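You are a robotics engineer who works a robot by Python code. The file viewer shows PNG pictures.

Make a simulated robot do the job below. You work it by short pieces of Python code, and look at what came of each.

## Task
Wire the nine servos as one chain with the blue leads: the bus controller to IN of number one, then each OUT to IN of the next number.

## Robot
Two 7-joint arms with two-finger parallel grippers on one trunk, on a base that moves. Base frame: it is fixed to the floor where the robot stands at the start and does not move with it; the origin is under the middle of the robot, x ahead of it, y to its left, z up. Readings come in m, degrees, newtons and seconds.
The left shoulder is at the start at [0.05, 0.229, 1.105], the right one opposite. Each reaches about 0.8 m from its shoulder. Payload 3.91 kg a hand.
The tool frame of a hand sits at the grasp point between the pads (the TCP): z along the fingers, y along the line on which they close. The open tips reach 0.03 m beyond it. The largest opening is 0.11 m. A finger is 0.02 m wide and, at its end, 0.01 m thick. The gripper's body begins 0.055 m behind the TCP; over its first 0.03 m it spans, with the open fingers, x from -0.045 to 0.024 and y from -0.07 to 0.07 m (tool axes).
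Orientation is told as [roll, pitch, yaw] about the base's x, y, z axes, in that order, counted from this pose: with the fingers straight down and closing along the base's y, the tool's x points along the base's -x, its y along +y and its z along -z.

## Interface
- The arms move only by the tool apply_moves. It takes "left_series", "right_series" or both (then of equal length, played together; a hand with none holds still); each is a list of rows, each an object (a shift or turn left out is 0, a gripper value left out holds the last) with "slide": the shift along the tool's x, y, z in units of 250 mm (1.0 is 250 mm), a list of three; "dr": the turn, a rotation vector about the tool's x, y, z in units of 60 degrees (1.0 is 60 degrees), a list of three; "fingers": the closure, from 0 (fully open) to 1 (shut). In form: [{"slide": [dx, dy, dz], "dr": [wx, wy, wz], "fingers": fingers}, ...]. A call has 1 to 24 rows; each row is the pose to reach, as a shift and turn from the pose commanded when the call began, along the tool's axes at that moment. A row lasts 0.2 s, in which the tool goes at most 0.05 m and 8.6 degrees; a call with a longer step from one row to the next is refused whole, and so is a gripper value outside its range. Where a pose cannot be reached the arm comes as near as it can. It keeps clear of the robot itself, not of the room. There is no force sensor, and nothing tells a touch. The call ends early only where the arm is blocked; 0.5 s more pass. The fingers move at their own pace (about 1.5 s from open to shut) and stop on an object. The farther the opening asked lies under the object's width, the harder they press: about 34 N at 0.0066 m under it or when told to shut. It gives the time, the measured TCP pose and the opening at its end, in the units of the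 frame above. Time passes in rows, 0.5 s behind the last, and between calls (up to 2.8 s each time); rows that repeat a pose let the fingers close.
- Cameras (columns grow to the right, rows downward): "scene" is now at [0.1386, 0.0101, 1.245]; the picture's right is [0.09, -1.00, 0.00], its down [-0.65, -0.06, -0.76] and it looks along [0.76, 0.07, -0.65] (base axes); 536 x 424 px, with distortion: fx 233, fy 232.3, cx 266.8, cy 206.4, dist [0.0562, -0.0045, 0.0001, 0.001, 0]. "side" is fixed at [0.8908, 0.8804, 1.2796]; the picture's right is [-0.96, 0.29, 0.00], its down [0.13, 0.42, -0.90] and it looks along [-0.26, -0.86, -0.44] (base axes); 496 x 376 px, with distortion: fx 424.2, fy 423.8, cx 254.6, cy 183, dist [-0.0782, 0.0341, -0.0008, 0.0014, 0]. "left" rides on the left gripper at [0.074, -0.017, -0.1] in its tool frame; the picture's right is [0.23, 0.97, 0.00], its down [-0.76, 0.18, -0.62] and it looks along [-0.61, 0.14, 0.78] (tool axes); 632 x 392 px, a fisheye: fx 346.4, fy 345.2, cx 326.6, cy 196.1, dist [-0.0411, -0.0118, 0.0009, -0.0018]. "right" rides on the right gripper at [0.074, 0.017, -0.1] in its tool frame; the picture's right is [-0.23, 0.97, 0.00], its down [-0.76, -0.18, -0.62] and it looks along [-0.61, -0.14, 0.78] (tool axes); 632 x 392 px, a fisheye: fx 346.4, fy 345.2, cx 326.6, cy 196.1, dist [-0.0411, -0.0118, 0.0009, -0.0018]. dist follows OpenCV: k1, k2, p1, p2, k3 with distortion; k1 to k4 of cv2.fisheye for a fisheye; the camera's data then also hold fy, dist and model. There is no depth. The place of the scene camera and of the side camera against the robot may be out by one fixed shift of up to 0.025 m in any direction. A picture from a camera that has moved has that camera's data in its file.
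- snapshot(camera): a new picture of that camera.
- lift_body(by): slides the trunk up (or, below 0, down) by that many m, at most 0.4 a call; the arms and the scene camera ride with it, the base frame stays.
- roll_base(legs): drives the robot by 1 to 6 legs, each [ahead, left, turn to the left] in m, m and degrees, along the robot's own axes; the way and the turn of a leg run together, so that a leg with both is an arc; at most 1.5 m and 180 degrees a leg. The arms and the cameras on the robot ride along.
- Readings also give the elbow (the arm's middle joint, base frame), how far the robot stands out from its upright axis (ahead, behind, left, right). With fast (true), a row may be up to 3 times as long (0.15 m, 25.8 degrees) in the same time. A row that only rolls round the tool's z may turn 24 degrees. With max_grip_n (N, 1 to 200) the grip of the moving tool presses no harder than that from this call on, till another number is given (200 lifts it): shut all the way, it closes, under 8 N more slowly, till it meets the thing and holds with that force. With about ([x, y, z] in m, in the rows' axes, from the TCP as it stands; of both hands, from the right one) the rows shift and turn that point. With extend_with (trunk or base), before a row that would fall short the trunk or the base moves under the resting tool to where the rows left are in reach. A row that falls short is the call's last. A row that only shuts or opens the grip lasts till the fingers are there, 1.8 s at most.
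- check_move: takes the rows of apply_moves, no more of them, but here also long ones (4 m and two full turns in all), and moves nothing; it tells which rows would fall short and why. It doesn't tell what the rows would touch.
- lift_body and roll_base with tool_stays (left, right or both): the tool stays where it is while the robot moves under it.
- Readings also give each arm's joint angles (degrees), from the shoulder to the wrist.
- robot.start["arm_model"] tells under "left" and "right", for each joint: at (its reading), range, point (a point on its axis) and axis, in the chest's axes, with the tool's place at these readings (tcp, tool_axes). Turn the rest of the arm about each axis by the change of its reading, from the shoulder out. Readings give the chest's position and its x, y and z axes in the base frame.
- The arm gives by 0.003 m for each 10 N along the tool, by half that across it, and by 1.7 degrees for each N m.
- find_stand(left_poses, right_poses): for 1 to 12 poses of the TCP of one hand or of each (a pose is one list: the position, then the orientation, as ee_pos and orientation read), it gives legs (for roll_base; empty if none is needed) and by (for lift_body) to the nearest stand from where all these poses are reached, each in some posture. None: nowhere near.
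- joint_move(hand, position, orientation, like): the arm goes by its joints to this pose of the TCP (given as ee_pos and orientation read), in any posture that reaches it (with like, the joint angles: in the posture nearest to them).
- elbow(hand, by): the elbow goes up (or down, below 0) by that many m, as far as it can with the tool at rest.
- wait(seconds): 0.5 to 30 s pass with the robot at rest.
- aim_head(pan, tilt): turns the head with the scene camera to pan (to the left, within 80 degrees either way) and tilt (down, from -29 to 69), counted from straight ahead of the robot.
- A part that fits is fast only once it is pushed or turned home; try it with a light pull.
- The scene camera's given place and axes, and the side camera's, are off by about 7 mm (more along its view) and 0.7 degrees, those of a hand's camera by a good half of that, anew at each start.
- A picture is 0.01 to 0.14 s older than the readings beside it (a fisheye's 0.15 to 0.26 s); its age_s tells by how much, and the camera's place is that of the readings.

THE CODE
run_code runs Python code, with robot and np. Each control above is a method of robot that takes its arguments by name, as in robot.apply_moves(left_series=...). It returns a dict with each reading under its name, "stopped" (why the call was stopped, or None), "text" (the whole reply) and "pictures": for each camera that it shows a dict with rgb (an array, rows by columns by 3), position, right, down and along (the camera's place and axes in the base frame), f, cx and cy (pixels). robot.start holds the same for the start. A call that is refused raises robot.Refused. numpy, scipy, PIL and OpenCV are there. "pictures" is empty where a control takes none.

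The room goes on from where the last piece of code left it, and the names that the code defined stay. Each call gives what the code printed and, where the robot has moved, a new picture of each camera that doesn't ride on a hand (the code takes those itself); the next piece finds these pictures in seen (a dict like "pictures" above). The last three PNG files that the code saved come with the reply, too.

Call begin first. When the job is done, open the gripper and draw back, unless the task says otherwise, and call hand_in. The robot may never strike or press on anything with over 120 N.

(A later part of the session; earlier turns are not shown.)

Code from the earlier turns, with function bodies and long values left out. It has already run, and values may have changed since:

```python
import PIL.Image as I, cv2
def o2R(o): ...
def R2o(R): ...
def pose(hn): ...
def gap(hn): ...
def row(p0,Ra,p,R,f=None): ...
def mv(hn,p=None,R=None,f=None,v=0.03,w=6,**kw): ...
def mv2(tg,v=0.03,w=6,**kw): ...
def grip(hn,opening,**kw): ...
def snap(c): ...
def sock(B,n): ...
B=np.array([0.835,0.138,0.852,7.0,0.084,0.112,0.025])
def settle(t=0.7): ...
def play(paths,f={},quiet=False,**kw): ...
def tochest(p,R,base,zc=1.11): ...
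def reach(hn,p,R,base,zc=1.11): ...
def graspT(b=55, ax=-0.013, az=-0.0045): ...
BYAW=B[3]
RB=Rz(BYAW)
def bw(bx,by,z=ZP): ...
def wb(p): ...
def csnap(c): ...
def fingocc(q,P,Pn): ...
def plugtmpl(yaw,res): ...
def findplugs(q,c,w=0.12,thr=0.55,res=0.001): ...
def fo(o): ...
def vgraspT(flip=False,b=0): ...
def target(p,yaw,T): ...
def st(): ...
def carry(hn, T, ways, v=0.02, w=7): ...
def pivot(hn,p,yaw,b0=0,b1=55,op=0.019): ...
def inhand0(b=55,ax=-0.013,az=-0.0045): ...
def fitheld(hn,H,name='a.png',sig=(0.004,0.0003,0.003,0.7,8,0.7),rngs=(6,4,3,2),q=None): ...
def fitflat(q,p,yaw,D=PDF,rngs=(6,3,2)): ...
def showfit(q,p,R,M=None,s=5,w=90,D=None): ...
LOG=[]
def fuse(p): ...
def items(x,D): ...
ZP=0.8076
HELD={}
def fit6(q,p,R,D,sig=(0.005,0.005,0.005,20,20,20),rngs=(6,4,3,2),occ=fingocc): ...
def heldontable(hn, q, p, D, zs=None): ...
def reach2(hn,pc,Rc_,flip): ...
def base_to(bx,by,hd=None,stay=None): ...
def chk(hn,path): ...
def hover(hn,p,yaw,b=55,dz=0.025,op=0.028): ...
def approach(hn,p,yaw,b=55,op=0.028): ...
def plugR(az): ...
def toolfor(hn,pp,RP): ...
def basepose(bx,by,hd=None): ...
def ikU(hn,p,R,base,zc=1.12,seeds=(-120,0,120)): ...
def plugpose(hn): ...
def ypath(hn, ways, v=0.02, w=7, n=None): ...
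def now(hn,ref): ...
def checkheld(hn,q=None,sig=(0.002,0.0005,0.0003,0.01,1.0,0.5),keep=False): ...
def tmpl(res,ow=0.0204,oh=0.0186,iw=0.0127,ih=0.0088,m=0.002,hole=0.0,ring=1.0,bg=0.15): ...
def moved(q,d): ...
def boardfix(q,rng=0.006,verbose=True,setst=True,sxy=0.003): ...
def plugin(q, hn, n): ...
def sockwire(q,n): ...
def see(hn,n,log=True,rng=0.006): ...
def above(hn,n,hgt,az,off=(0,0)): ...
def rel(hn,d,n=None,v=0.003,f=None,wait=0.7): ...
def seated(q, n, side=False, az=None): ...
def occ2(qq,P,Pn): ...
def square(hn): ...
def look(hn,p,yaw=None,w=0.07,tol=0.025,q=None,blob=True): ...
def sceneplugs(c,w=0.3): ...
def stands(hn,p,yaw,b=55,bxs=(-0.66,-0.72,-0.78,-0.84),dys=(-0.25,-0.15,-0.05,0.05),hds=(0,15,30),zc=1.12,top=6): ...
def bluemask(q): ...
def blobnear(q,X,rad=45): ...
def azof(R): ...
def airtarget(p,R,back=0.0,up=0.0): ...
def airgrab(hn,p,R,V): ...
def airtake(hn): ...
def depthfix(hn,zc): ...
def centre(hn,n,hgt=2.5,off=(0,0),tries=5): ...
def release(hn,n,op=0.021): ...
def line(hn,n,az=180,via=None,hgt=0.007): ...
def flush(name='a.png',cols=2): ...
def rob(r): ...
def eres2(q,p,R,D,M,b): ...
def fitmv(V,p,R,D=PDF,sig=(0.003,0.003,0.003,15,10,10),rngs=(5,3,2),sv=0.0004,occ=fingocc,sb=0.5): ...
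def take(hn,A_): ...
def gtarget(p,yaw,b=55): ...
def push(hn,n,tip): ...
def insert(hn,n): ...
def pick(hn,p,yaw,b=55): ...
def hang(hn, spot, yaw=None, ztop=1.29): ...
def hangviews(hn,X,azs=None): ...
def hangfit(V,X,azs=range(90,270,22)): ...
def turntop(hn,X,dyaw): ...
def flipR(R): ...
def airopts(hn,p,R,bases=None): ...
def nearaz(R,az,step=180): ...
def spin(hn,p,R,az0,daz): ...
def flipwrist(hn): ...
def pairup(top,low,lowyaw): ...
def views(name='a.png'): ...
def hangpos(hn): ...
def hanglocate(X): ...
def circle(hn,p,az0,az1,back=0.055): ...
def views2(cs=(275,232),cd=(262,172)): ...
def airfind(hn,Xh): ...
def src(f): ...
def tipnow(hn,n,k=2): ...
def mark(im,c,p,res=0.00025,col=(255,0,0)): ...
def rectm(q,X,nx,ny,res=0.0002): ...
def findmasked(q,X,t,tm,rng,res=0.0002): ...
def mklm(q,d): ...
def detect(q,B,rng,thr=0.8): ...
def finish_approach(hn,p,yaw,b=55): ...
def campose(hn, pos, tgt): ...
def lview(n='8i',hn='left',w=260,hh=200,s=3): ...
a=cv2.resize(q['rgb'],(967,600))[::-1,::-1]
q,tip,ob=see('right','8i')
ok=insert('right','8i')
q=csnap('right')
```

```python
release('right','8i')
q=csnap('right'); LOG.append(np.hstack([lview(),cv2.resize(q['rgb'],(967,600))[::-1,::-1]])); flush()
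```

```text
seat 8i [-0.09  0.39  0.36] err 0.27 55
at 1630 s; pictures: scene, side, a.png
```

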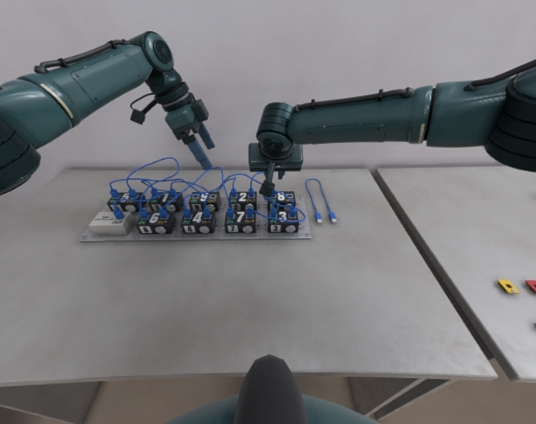

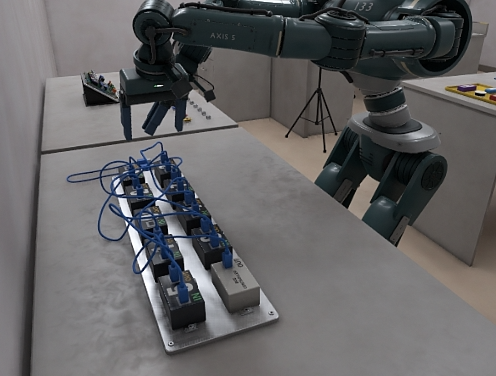

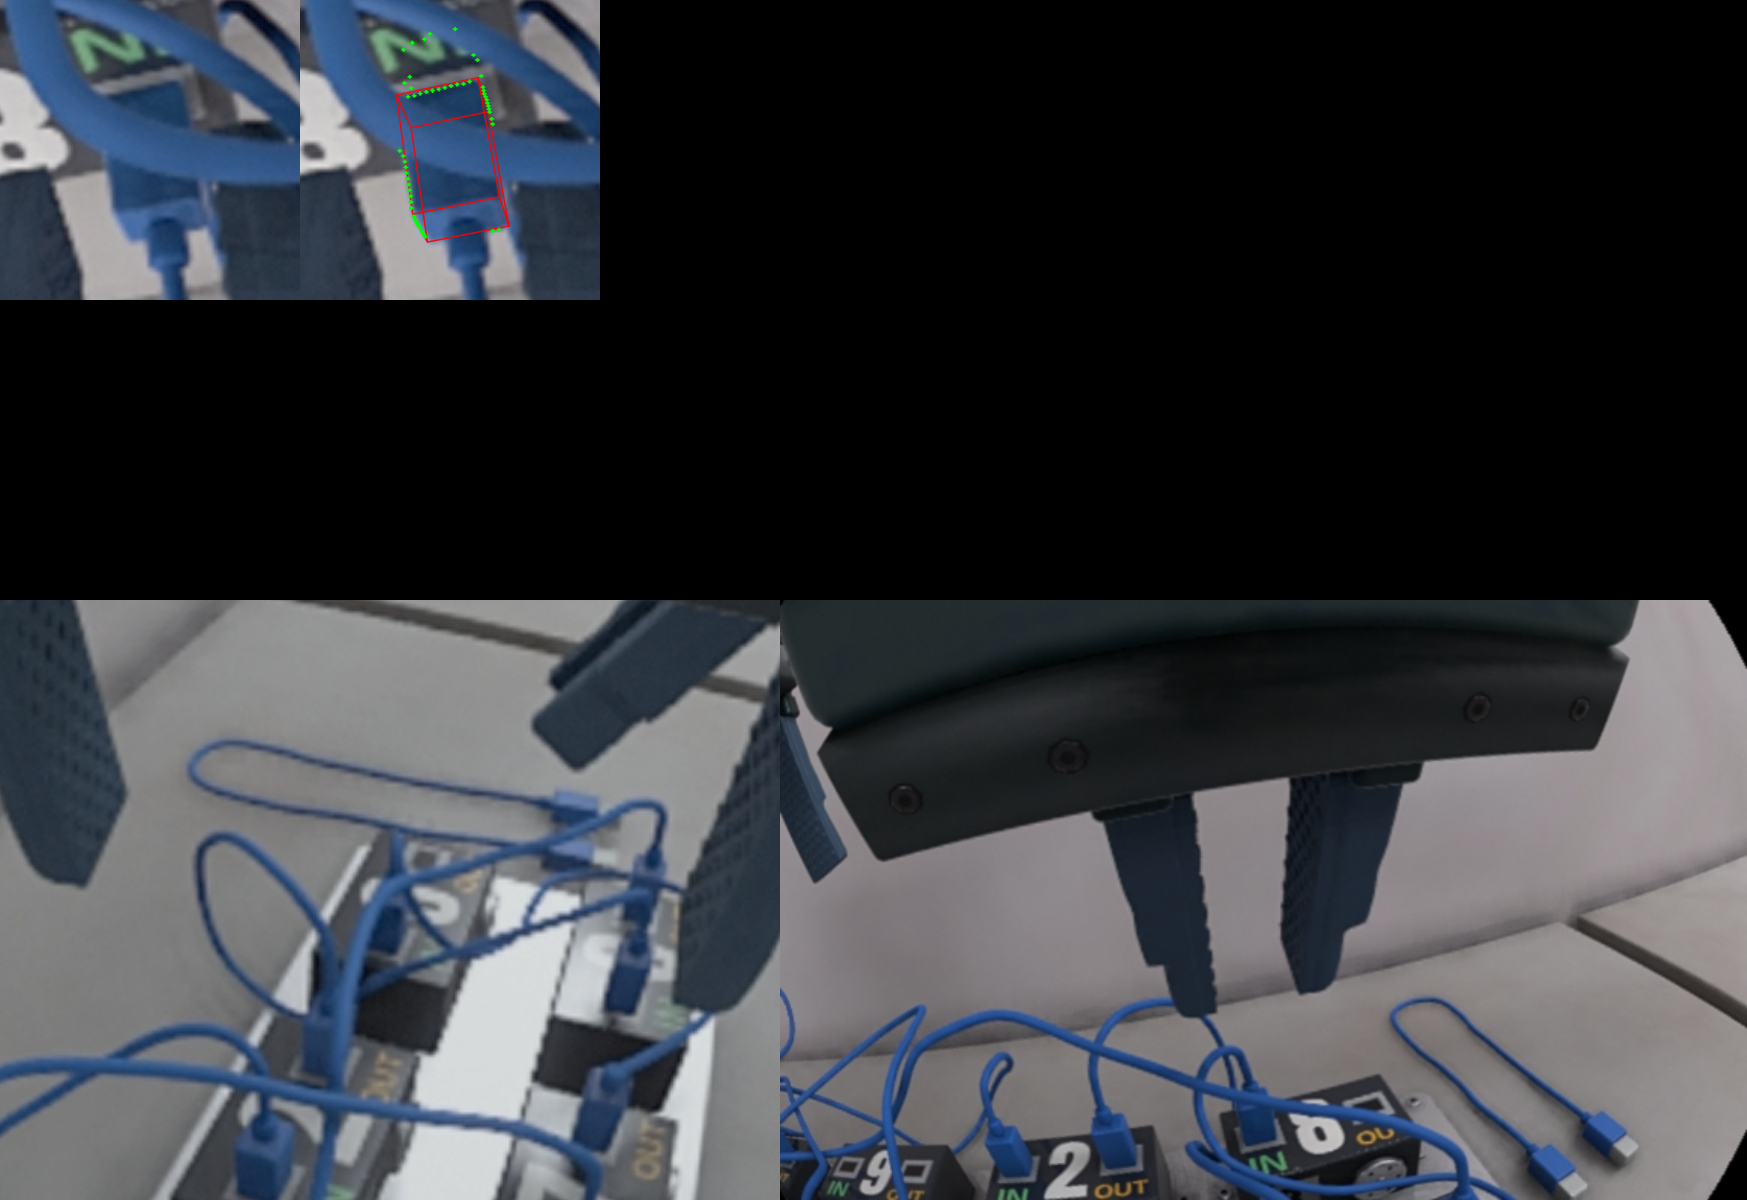

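```python
mv('left',bw(-0.12,0.0,1.08),o2R([0,-20,-40]),f=fo(0.04)); mv('left',bw(-0.2,0.08,1.07),o2R([0,-20,BYAW]))
pK=bw(-0.017,-0.384,ZP)
tp,tR=gtarget(pK,187,0); print(chk('right',[(tp+[0,0,0.2],tR),(tp+[0,0,0.06],tR),(tp,tR)])[:400])
mv('right',tp+[0,0,0.2],tR,f=fo(0.034)); mv('right',tp+[0,0,0.06],tR); q=csnap('right'); print([(wb(f[0]),f[1]) for f in findplugs(q,pK,0.14,0.95)])
p1,y1,D,e=look('right',pK,187,tol=0.02,q=q); st(); flush()
```

```text
SHORT left 0.0039 0.5
every row is in reach
[(array([-0.0167, -0.3829]), -168.0), (array([-0.0198, -0.3413]), -168.0)]
plug [ 0.8651 -0.2413] 190.0 flat err 0.2 sc [82. 31.] moved [-1.5  1.2]
left [0.6336 0.1971 1.0706] [  0.5 -19.8   6.6] gap 0.0409 q [98.9, 65.1, -83.3, 120.2, 84.3, -89.8, 54.4] elbz 1.1883
right [ 0.8802 -0.2431  0.894 ] [-0.  -0.1  7. ] gap 0.0336 q [85.8, 16.0, -101.1, 39.4, 97.0, -79.0, 23.1] elbz 1.1363
t 1640.7 base [0.2278, -0.1256, 6.8] chest z 1.1639
at 1641 s; pictures: scene, side, a.png
```

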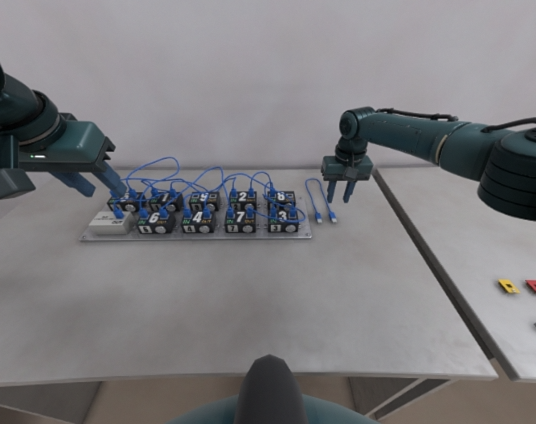

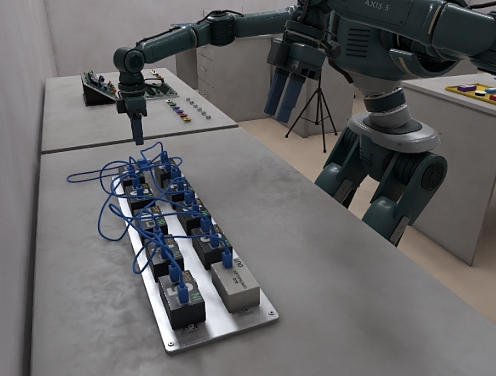

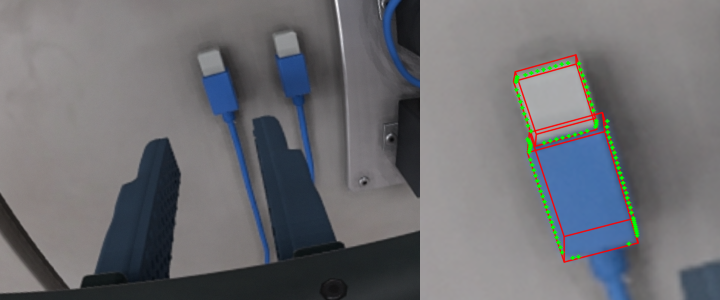

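```python
A_=approach('right',p1,y1,0); print(A_ is not None); LOG[:]=LOG[-1:]
grip('right',0.0); settle(); print('gap',gap('right'))
p0,R0=pose('right'); z0=p0[2]
def vpath(ways,v=0.012,w=4):
    out=[]
    for (pa,ya),(pb,yb) in zip(ways[:-1],ways[1:]):
        m=max(1,int(np.ceil(max(np.linalg.norm(pb-pa)/v,abs(yb-ya)/w))))
        out+=[(pa+(pb-pa)*(i+1)/m,o2R([0,0,ya+(yb-ya)*(i+1)/m])) for i in range(m)]
    return out
y0=R2o(R0)[2]
ways=[(p0,y0),(p0+[0,0,0.012],y0),(bw(-0.15,-0.40,z0+0.012),y0-10),(bw(-0.21,-0.38,z0+0.012),-45),(bw(-0.225,-0.335,z0+0.012),-78),(bw(-0.225,-0.335,z0+0.0003),-78)]
path=vpath(ways); t=chk('right',path[::2][:23]+[path[-1]]); print(t[:500])
if t.startswith('every'):
    play({'right':path}); grip('right',0.03); settle(); p,R=pose('right'); mv('right',p+[0,0,0.06],R,v=0.015)
    q=csnap('right'); print([(wb(f[0]),f) for f in findplugs(q,p,0.14,0.95)]); LOG.append(q['rgb'])
flush()
```

```text
plug [ 0.8646 -0.2415] 190.3 flat err 0.24 sc [70. 22.] moved [-0.6 -0.2]
plug [ 0.8644 -0.2414] 190.7 flat err 0.4 sc [57. 22.] moved [-0.2  0.2]
  off [ 0.2613 -1.1125  0.4204] 0.6
True
gap 0.0139
every row is in reach
Traceback (most recent call last):
  File "code161", line 14, in <module>
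    play({'right':path}); grip('right',0.03); settle(); p,R=pose('right'); mv('right',p+[0,0,0.06],R,v=0.015)
    ~~~~^^^^^^^^^^^^^^^^
  File "code11", line 6, in play
    r=upd(robot.apply_moves(**a,**kw))
          ~~~~~~~~~~~~~~~~~^^^^^^^^^^
Refused: row 1 steps farther than a row can; nothing moved
at 1645 s; pictures: scene, side
```

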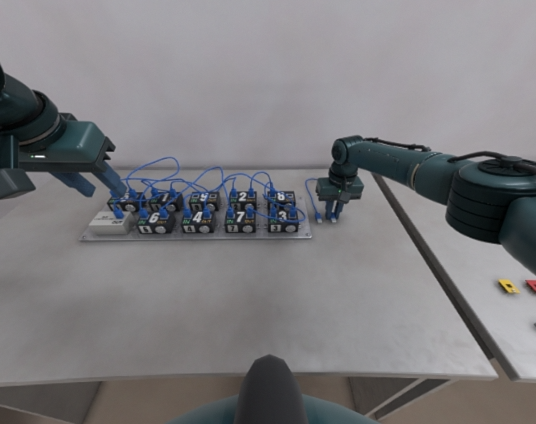

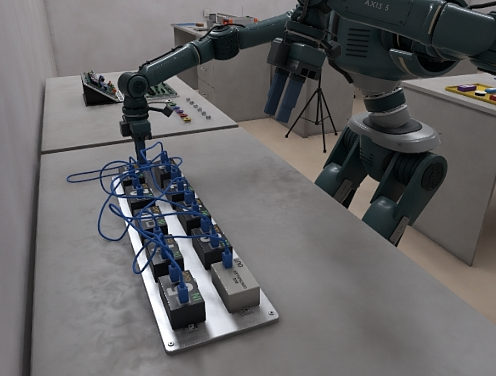

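```python
st(); print(p0,R2o(R0),y0,z0); print([(np.round(p,4),R2o(R).round(1)) for p,R in path[:3]]); print(row(*pose('right'),*path[0])); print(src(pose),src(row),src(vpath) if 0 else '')
```

```text
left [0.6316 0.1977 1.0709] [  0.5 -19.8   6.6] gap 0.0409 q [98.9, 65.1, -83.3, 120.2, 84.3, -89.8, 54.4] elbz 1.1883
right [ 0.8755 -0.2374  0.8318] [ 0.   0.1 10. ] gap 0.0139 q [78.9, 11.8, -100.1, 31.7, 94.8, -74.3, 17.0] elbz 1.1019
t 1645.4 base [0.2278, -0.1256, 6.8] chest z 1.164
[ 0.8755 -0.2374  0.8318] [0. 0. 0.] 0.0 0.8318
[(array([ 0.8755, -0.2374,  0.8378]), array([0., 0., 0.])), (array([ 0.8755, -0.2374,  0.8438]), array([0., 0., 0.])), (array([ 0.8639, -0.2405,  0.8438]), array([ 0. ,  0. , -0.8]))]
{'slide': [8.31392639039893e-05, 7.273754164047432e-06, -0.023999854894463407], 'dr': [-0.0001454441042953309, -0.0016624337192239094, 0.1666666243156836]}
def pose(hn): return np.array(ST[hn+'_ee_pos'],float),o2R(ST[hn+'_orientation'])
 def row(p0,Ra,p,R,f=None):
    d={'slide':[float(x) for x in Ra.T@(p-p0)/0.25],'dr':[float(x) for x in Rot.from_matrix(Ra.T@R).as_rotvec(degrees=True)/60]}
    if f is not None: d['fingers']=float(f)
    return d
at 1645 s; pictures: none, as the robot has not moved
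```

```python
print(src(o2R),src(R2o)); R0=np.diag([-1.,1,-1])
import types,dis
used={}
def gl(co):
    s={i.argval for i in dis.get_instructions(co) if i.opname=='LOAD_GLOBAL'}
    for c in co.co_consts:
        if isinstance(c,types.CodeType): s|=gl(c)
    return s
for k,v in list(globals().items()):
    if isinstance(v,types.FunctionType) and v.__globals__ is globals():
        for g_ in gl(v.__code__):
            if g_ in globals() and not callable(globals()[g_]) and not isinstance(globals()[g_],types.ModuleType): used.setdefault(g_,[]).append(k)
print({k:v[:3] for k,v in used.items()}); st(); print(R2o(pose('right')[1]), pose('right')[1].round(3))
```

```text
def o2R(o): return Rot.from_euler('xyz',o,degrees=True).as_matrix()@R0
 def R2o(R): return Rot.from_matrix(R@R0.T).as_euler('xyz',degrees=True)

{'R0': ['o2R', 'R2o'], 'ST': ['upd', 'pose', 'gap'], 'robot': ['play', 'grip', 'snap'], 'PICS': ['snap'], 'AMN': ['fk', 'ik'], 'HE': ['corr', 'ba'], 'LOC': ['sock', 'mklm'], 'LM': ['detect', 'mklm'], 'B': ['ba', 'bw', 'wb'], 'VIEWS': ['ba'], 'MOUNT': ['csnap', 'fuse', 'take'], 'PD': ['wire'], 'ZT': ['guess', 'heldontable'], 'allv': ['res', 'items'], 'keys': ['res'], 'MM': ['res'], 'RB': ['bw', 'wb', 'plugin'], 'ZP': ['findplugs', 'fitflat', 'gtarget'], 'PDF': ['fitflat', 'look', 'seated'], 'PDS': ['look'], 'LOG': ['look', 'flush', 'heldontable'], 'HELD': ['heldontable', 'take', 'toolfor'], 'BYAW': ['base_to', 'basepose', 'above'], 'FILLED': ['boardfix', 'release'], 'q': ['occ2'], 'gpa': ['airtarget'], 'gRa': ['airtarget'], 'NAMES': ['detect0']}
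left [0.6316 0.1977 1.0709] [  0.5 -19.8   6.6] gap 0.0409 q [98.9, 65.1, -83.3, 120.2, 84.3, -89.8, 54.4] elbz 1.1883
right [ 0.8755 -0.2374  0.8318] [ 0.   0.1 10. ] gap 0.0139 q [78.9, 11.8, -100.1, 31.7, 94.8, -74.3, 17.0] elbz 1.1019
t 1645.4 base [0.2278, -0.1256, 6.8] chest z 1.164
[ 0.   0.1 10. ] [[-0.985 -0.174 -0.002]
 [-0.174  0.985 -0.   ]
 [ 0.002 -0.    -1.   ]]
at 1645 s; pictures: none, as the robot has not moved
```

```python
pa_,Ra_=pose('right'); za=pa_[2]; ya_=R2o(Ra_)[2]
ways=[(pa_,ya_),(pa_+[0,0,0.012],ya_),(bw(-0.15,-0.40,za+0.012),ya_-10),(bw(-0.21,-0.38,za+0.012),-45),(bw(-0.225,-0.335,za+0.012),-78),(bw(-0.225,-0.335,za+0.001),-78)]
path=vpath(ways); t=chk('right',path[::2][:23]+[path[-1]]); print(t[:500])
if t.startswith('every'):
    play({'right':path}); grip('right',0.03); settle(); p,R=pose('right'); mv('right',p+[0,0,0.06],R,v=0.015)
    q=csnap('right'); print([(wb(f[0]),f) for f in findplugs(q,p,0.14,0.95)]); LOG.append(q['rgb'])
flush()
```

```text
every row is in reach
[(array([-0.2294, -0.3249]), (array([ 0.6487, -0.2092,  0.8076]), 120.0, 1.2300629615783691))]
at 1657 s; pictures: scene, side, a.png
```

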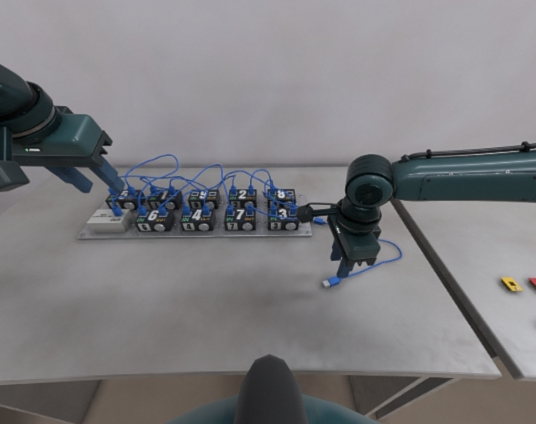

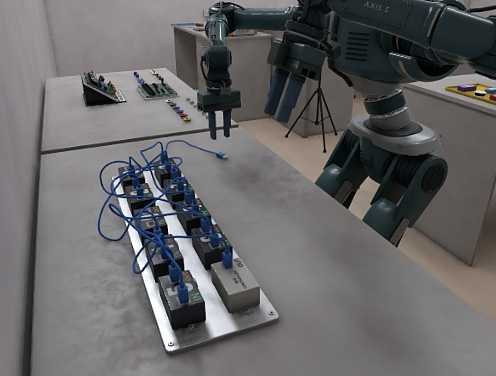

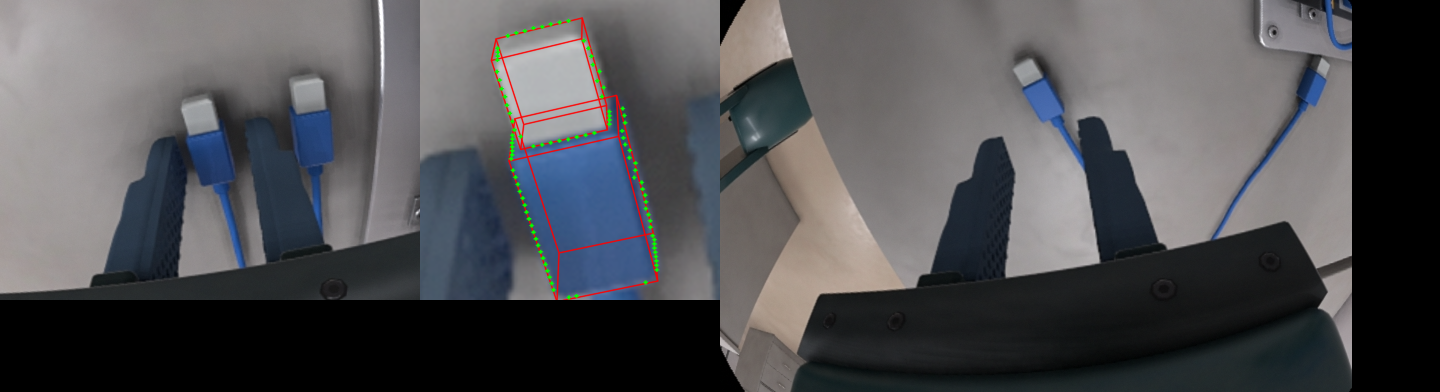

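```python
p,R=pose('right'); mv('right',p+[0,0,0.06],R)
base_to(-0.72,-0.27)
pK=np.array([0.6487,-0.2092,ZP]); tp,tR=gtarget(pK,120,55); t3=gtarget(pK,120,30)
print(chk('right',[(t3[0]+[0,0,0.08],t3[1]),(tp+[0,0,0.03],tR),(tp,tR)])[:900]); st()
```

```text
base [-0.7224 -0.2675] 7.2 0]
every row is in reach
left [0.5591 0.1105 1.0711] [  0.4 -19.8   6.7] gap 0.0409 q [99.9, 64.8, -82.6, 119.6, 85.5, -91.0, 54.1] elbz 1.1805
right [ 0.5812 -0.307   0.9504] [  0.2   0.2 -77.5] gap 0.0297 q [98.3, 41.9, -102.4, 113.2, 92.9, -81.1, 155.0] elbz 1.1856
t 1661.4 base [0.1524, -0.2108, 7.2] chest z 1.1536
at 1661 s; pictures: scene, side
```

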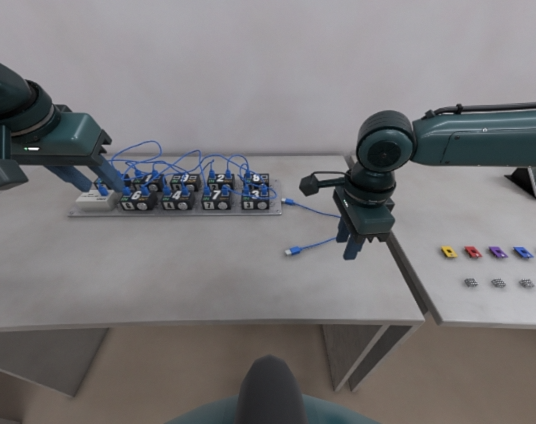

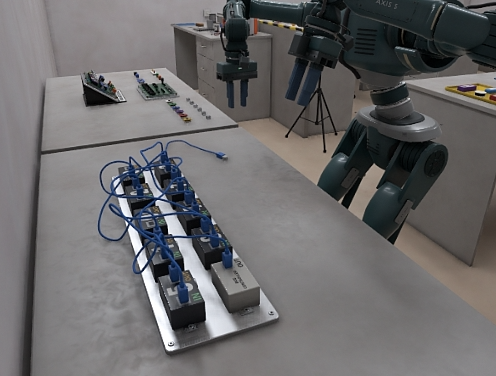

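```python
ok=pick('right',pK,120); print(ok); st(); flush()
```

```text
plug [ 0.6496 -0.2084] 116.8 flat err 0.16 sc [87. 44.] moved [0.9 0.8]
plug [ 0.6499 -0.2081] 116.8 flat err 0.28 sc [70. 34.] moved [0.3 0.3]
plug [ 0.65  -0.208] 116.8 flat err 0.3 sc [68. 32.] moved [0.1 0.2]
  off [-0.2037 -0.0276 -1.1166] 0.4
held right [ 0.9358 -0.3114 38.336 ] a 34.99 dy 0.19 err 0.13 36 gap 0.0139
True
left [0.5591 0.1105 1.0711] [  0.4 -19.8   6.7] gap 0.0409 q [100.0, 64.8, -82.6, 119.6, 85.5, -91.0, 54.1] elbz 1.1805
right [ 0.6639 -0.2363  0.8285] [ -0.5  55.  -63.9] gap 0.0139 q [62.3, 29.7, -81.0, 59.8, 129.3, -71.7, 83.0] elbz 1.0267
t 1669.2 base [0.1524, -0.2108, 7.2] chest z 1.1535
at 1669 s; pictures: scene, side, a.png
```

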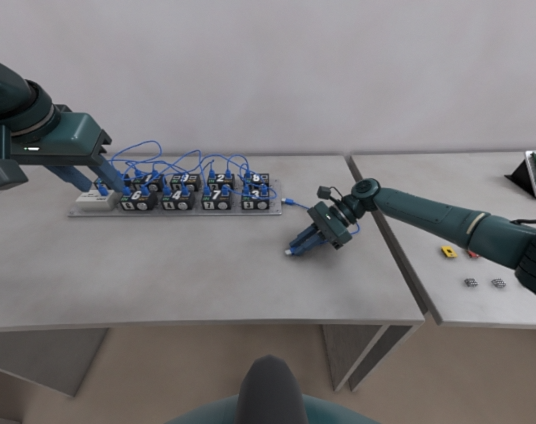

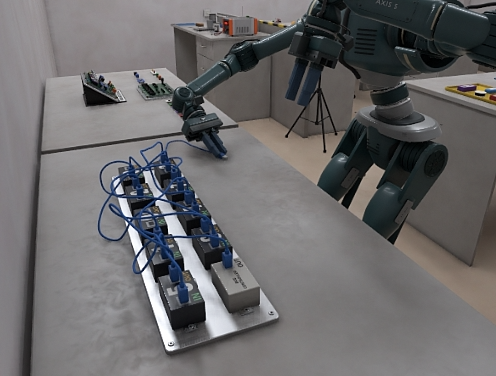

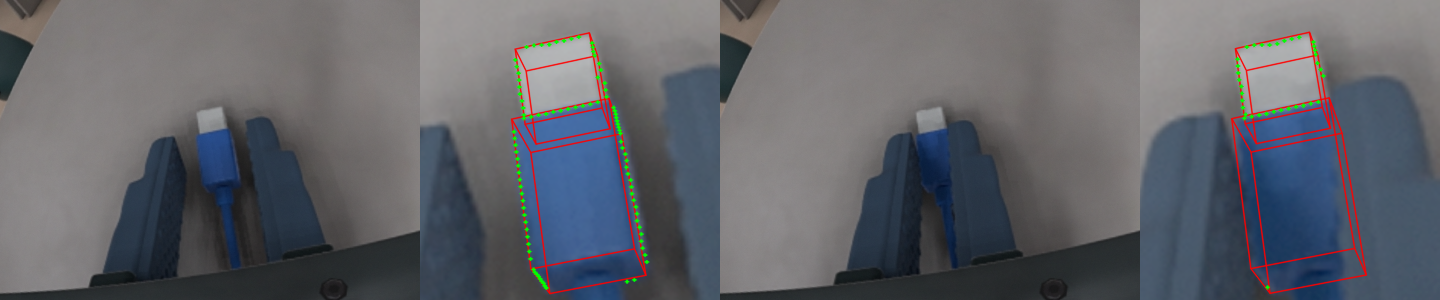

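```python
Xh=hang('right',bw(-0.23,-0.39,0),yaw=-70)
pn,yn,bn=now('right',-70); play({'right':ypath('right',[(pn,yn,bn),(pn+RB@[-0.02,0.11,0.005],-70,70)],v=0.008)}); settle(5)
Xh=hanglocate(hangpos('right')); print(Xh); st(); views2(); flush()
```

```text
fixed cams [ 0.6298 -0.1708  0.8963] [ 0.008 -0.006  0.002] [array([ 0.3, -0.6]), array([0.4, 0.3])]
[ 0.6298 -0.1708  0.8963]
left [0.5591 0.1105 1.0711] [  0.4 -19.8   6.7] gap 0.0409 q [99.8, 64.8, -82.7, 119.7, 85.3, -90.8, 54.2] elbz 1.1855
right [ 0.6125 -0.1389  1.3076] [ -0.3  70.2 -69.8] gap 0.0139 q [97.6, 24.7, -59.7, 75.2, 138.7, -72.7, 137.4] elbz 1.2081
t 1691.2 base [0.1524, -0.2108, 7.2] chest z 1.1558
at 1691 s; pictures: scene, side, a.png
```

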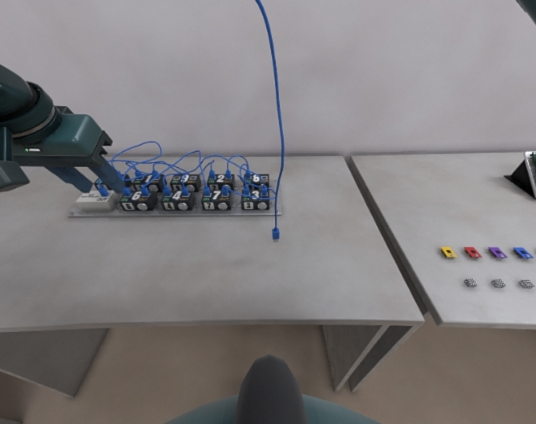

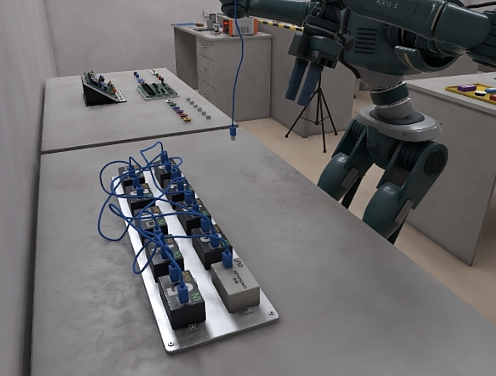

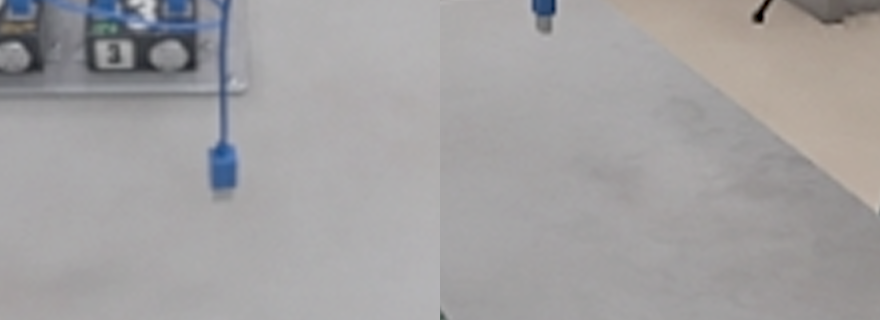

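```python
q0=airfind('left',Xh); st(); flush()
```

```text
centre [ 0.6296 -0.1708  0.8963] [array([ 1., -3.]), array([-0.2,  3.1])]
[(15, 157), (15, 156), (9, 146), (7, 141), (113, 105), (114, 104), (89, 97), (90, 95), (90, 94)]
p [ 0.6307 -0.1721  0.882 ] axis [ 0.0001 -0.0141 -0.9999] az -165.3
p [ 0.6306 -0.1722  0.8818] axis [-0.0079 -0.0139 -0.9999] az -167.3 286
  off [-0.5  0.  -1. ] [ 0.3 -0.  -0.1] az -167.7 360 76
left [ 0.6106 -0.1758  0.9139] [ -0.7 -34.2  12.9] gap 0.0395 q [83.7, 10.7, -99.7, 104.4, 47.5, -88.0, 103.9] elbz 1.1212
right [ 0.6125 -0.1389  1.3076] [ -0.3  70.2 -69.8] gap 0.0139 q [98.3, 25.3, -61.6, 75.6, 140.3, -71.8, 136.4] elbz 1.2102
t 1707.5 base [0.1524, -0.2108, 7.2] chest z 1.1586
at 1707 s; pictures: scene, side, a.png
```

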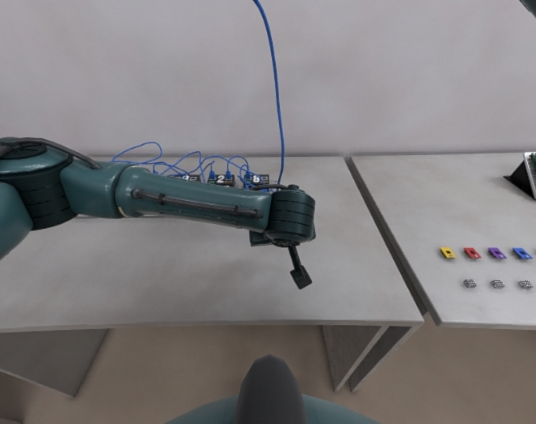

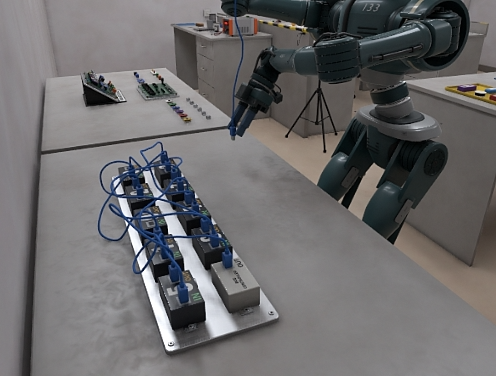

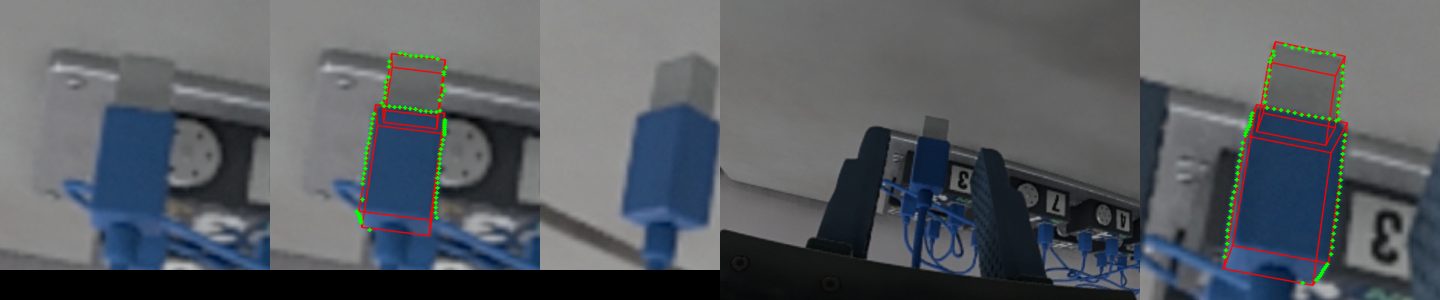

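```python
airtake('left'); pairup('right','left',13); checkheld('right',sig=(0.002,0.001,1e-5,0.01,0.01,0.01),keep=True); st()
base_to(-0.63,-0.16)
mv2({'right':above('right','8o',0.15,180,(0,0)),'left':above('left','8o',0.17,180,(-0.03,0.21))},v=0.02)
views2((285,195),(160,140)); flush()
```

```text
check left shift [ 0.3868 -0.6743 -0.    ] rot [-0.  0. -0.] err 0.23 38 gap 0.0139
[ 1.8091  0.6743 38.0427] 35.02028348296201
check right shift [ 0.129  -0.231   0.0003] rot [-0. -0. -0.] err 0.27 37 gap 0.0139
left [ 0.6035 -0.1248  1.0327] [  0.1 -35.3   6.9] gap 0.0138 q [95.9, 22.9, -89.7, 115.8, 60.8, -91.6, 92.3] elbz 1.1844
right [ 0.6576 -0.3283  1.0638] [ -0.  -34.9   6.7] gap 0.0139 q [98.6, 50.0, -87.2, 121.0, 66.4, -84.0, 72.2] elbz 1.1904
t 1721.3 base [0.1524, -0.2108, 7.2] chest z 1.1554
base [-0.6275 -0.1615] 6.6 0]
at 1727 s; pictures: scene, side, a.png
```

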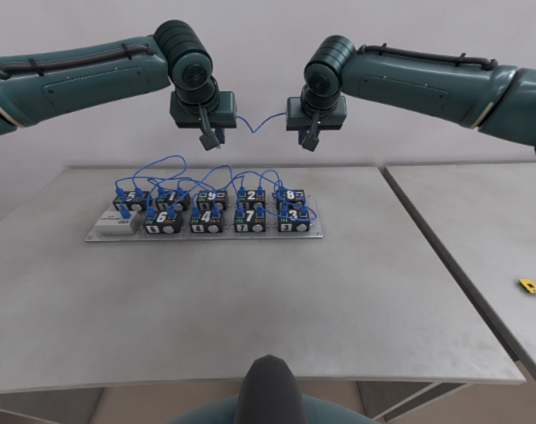

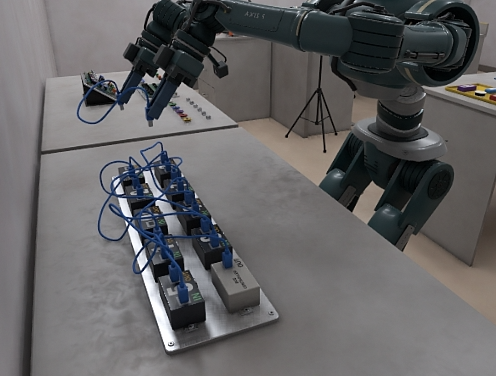

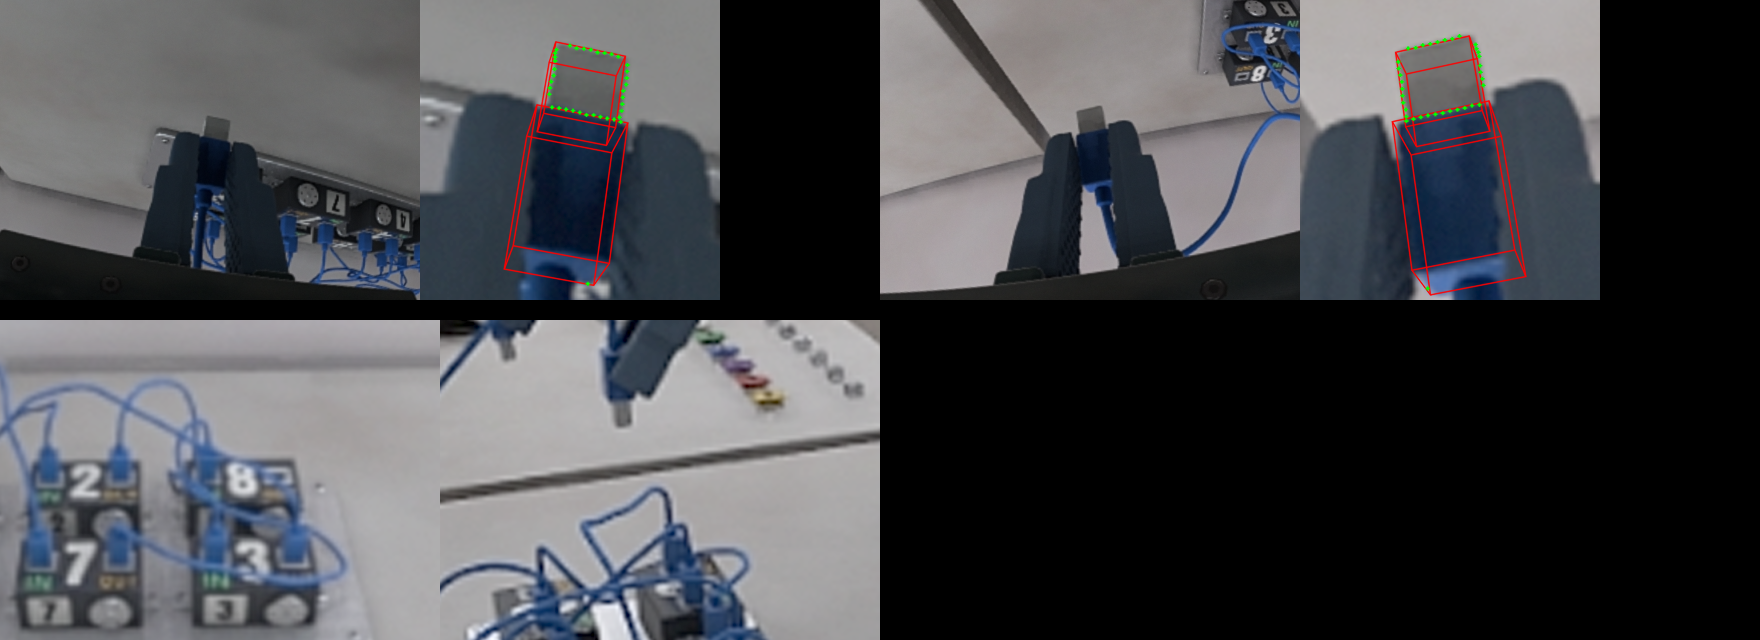

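```python
mv2({'right':above('right','8o',0.06,180,(0,0)),'left':above('left','8o',0.135,180,(-0.02,0.205))},v=0.012)
mv('right',*above('right','8o',0.025,180),v=0.008); q,tip,ob=see('right','8o')
line('right','8o'); q=csnap('right'); LOG.append(cv2.resize(q['rgb'],(967,600))[::-1,::-1]); flush()
```

```text
fix [ 0.4  0.4 -0.2] [-0.01  0.    0.08] ['8o', 'L8'] rms 0.03
  tip [-0.25  0.22 27.08] tilt [-0.26 -0.02] turn 0.12 gap 0.0139
fix [-1.5  0.  -0.1] [-0.    0.    0.01] ['L8'] rms 0.0
  tip [ 0.45 -0.76  4.67] tilt [-0.26 -0.02] turn -0.09 gap 0.0139
at 1735 s; pictures: scene, side, a.png
```

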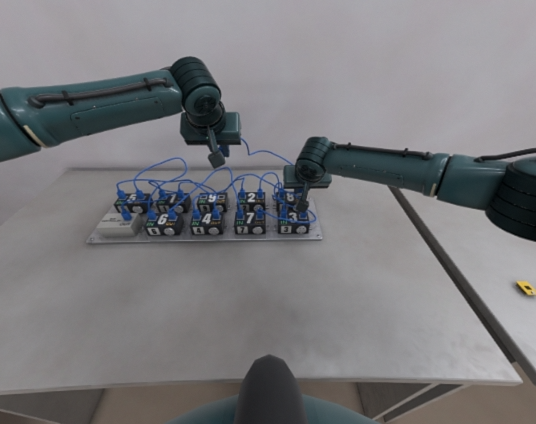

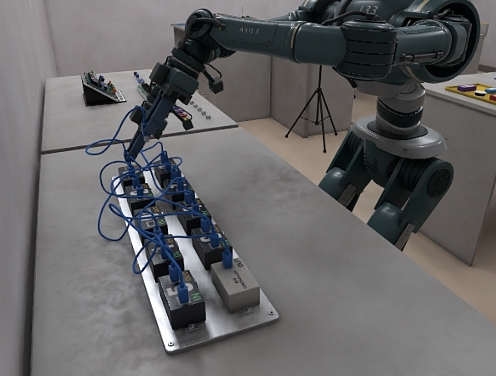

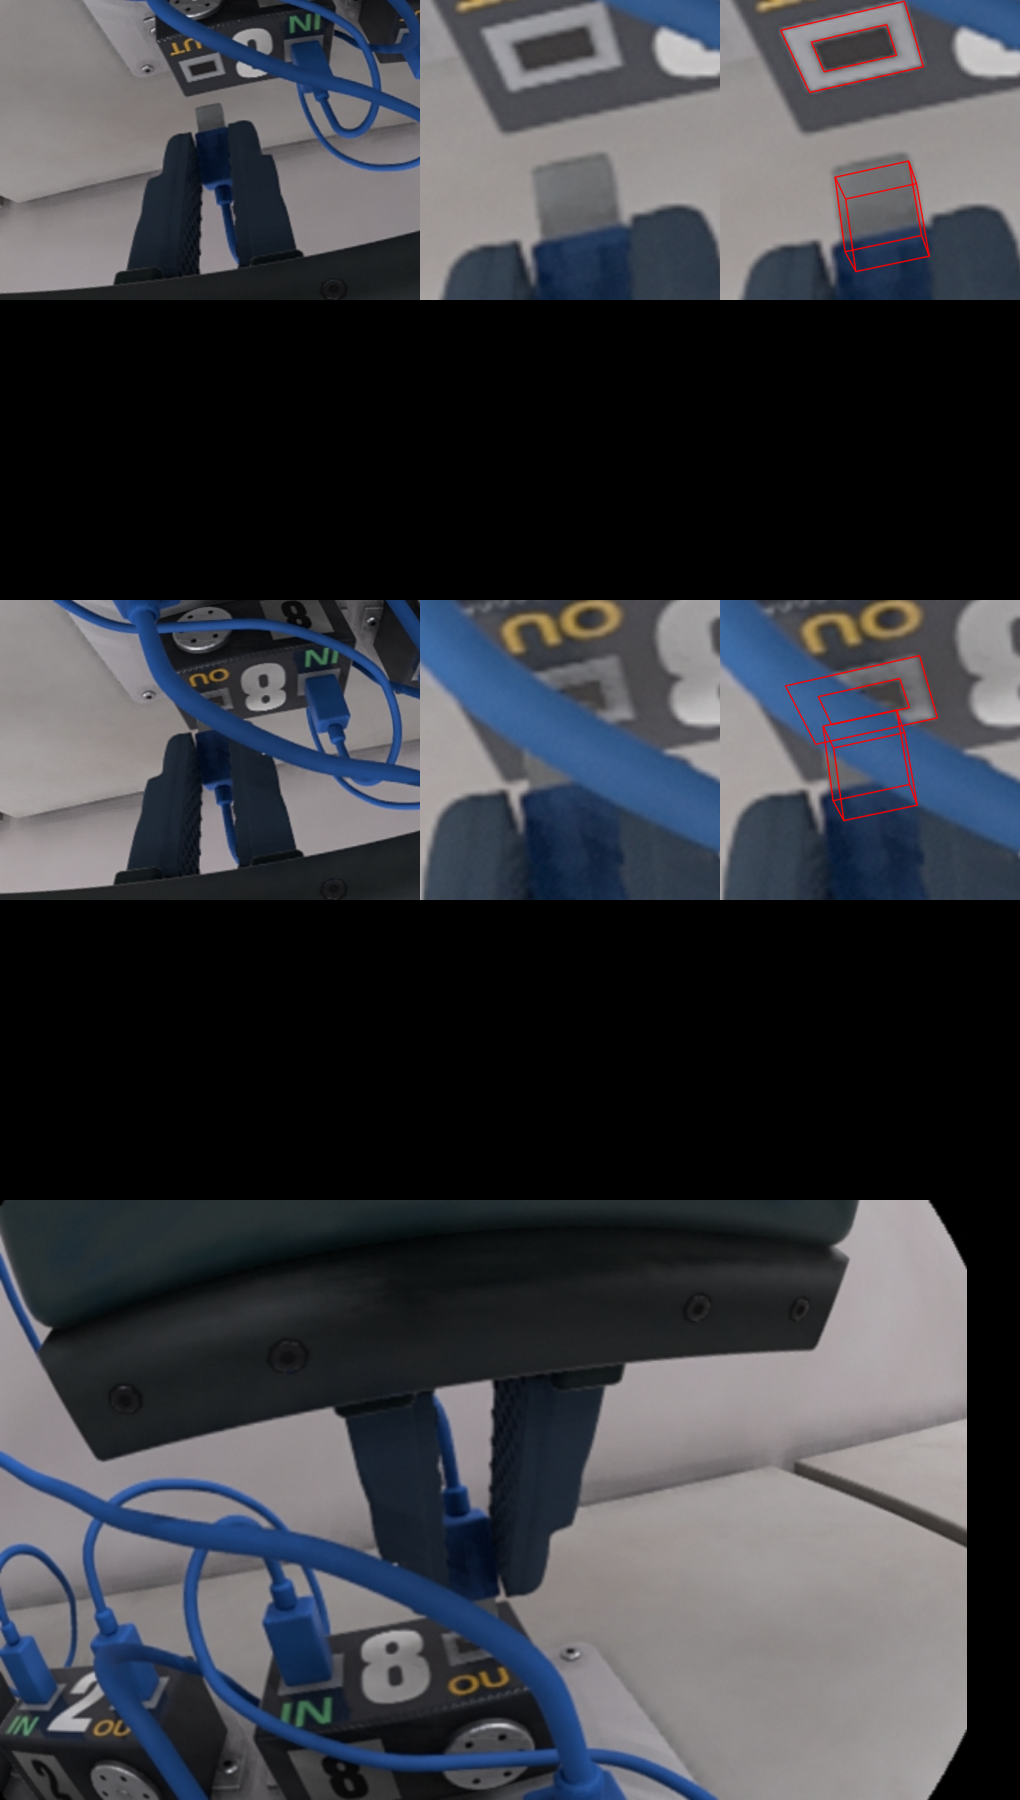

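```python
mv('right',*above('right','8o',0.025,180),v=0.008)
checkheld('right',sig=(0.002,0.001,1e-5,0.01,1.0,0.01),keep=False); checkheld('right',sig=(0.002,0.001,1e-5,0.01,0.01,0.01),keep=True); q,tip,ob=see('right','8o'); print(HELD['right'][0]*1000); flush()
```

```text
check right shift [0.8767 0.2108 0.0002] rot [-0.  -0.4 -0. ] err 0.22 28 gap 0.0139
check right shift [0.8067 0.2211 0.0002] rot [-0. -0. -0.] err 0.22 28 gap 0.0139
fix [-0.1 -0.3 -0.8] [-0.01  0.    0.11] ['8o', 'L8'] rms 0.06
  tip [ 0.15  0.42 23.57] tilt [ 0.25 -0.03] turn 0.06 gap 0.0139
[ 0.8693 -0.4464 40.2446]
at 1737 s; pictures: scene, side, a.png
```

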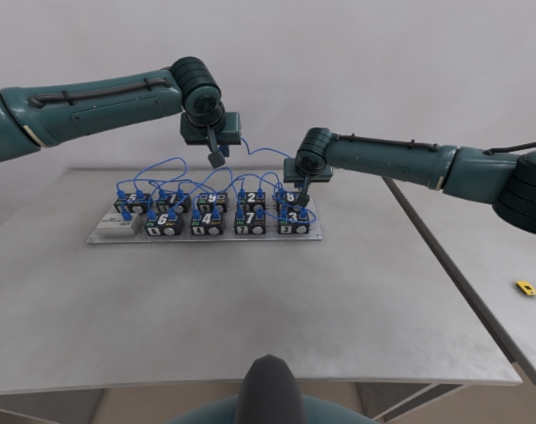

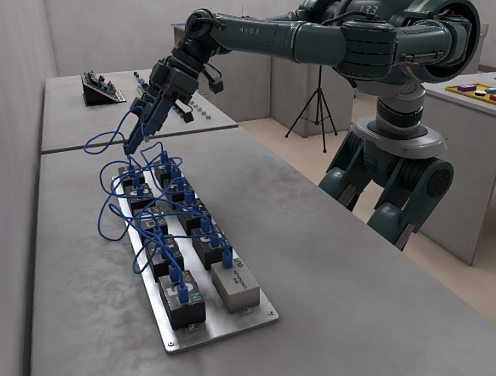

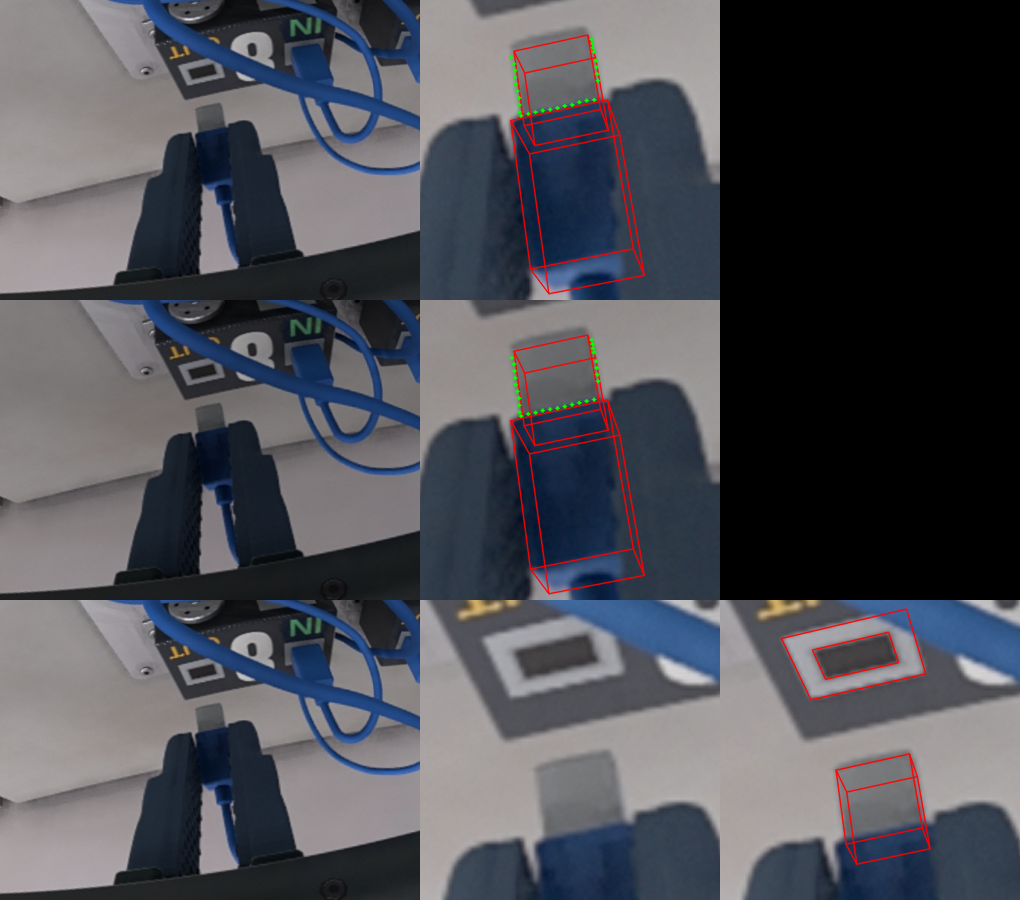

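```python
line('right','8o'); LOG.pop(); ok=insert('right','8o'); print(ok)
if ok: release('right','8o')
flush()
```

```text
fix [-0.7  0.1 -0. ] [-0.  0.  0.] ['L8'] rms 0.0
  tip [0.03 0.19 5.39] tilt [0.19 0.06] turn 0.13 gap 0.0139
centred [ 0.07 -0.06  2.19] [0.2 0.1] 0.1 ['L8']
no sockets seen
no sockets seen
no sockets seen
no sockets seen
no sockets seen
no sockets seen
no sockets seen
-2.2>(0.4 1.4 -1.2) -3.4>(0.4 0.6 -1.1) -4.6>(0.6 0.5 -1.0) -5.8>(2.2 0.2 -1.9) -7.0>(3.4 -0.5 -5.2) -13.0>(2.7 0.2 -8.7) -16.0>(2.8 -0.9 -8.4) -19.0>(3.2 -0.6 -11.8) -22.0>(3.3 0.5 -13.3) -25.0>(2.3 0.0 -13.5) -12.7>(1.9 -0.5 -13.4)
HOME -13.5
True
seat 8o [-1.08  0.03  1.24] err 0.3 66
at 1768 s; pictures: scene, side, a.png
```

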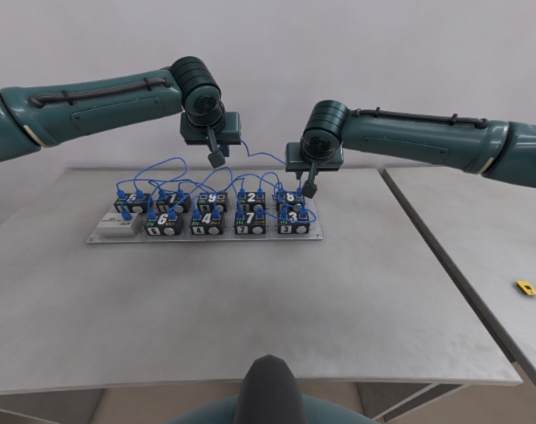

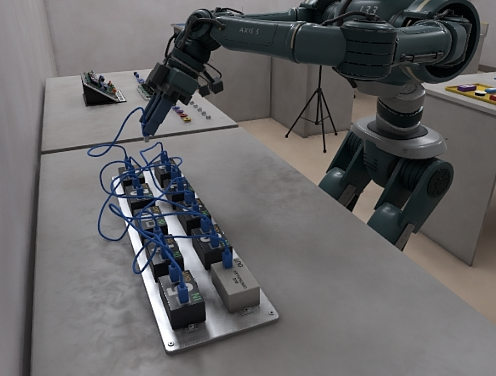

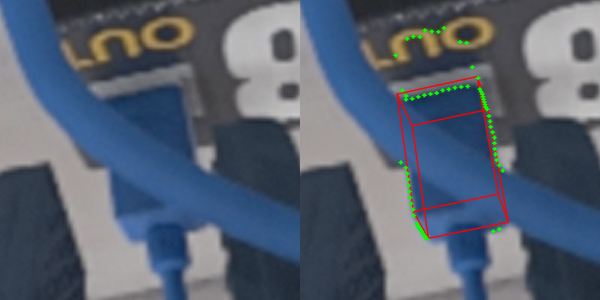

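```python
mv('left',*above('left','9i',0.115,180,(0.0,-0.02)),v=0.01)
tp,tR=campose('right',bw(-0.04,-0.25,1.10),sock(B,'9i')); print(wb(tp),tp[2],R2o(tR)); t=chk('right',[(tp,tR)]); print(t[:400])
p,R=pose('right'); mv('right',p+[0,0,0.08],R)
if t.startswith('every'): mv('right',tp+[0,0,0.02],tR,f=fo(0.09)); mv('right',tp,tR)
LOG.append(np.hstack([lview('9i','right',300,200,3),cv2.resize(snap('left')['rgb'],(967,600))[::-1,::-1]])); views2((215,190),(160,190)); flush()
```

```text
[-0.0065 -0.1519] 1.0375657685274222 [  0.     -21.7666  87.2746]
every row is in reach
SHORT right 0.0032 0.0
at 1777 s; pictures: scene, side, a.png
```

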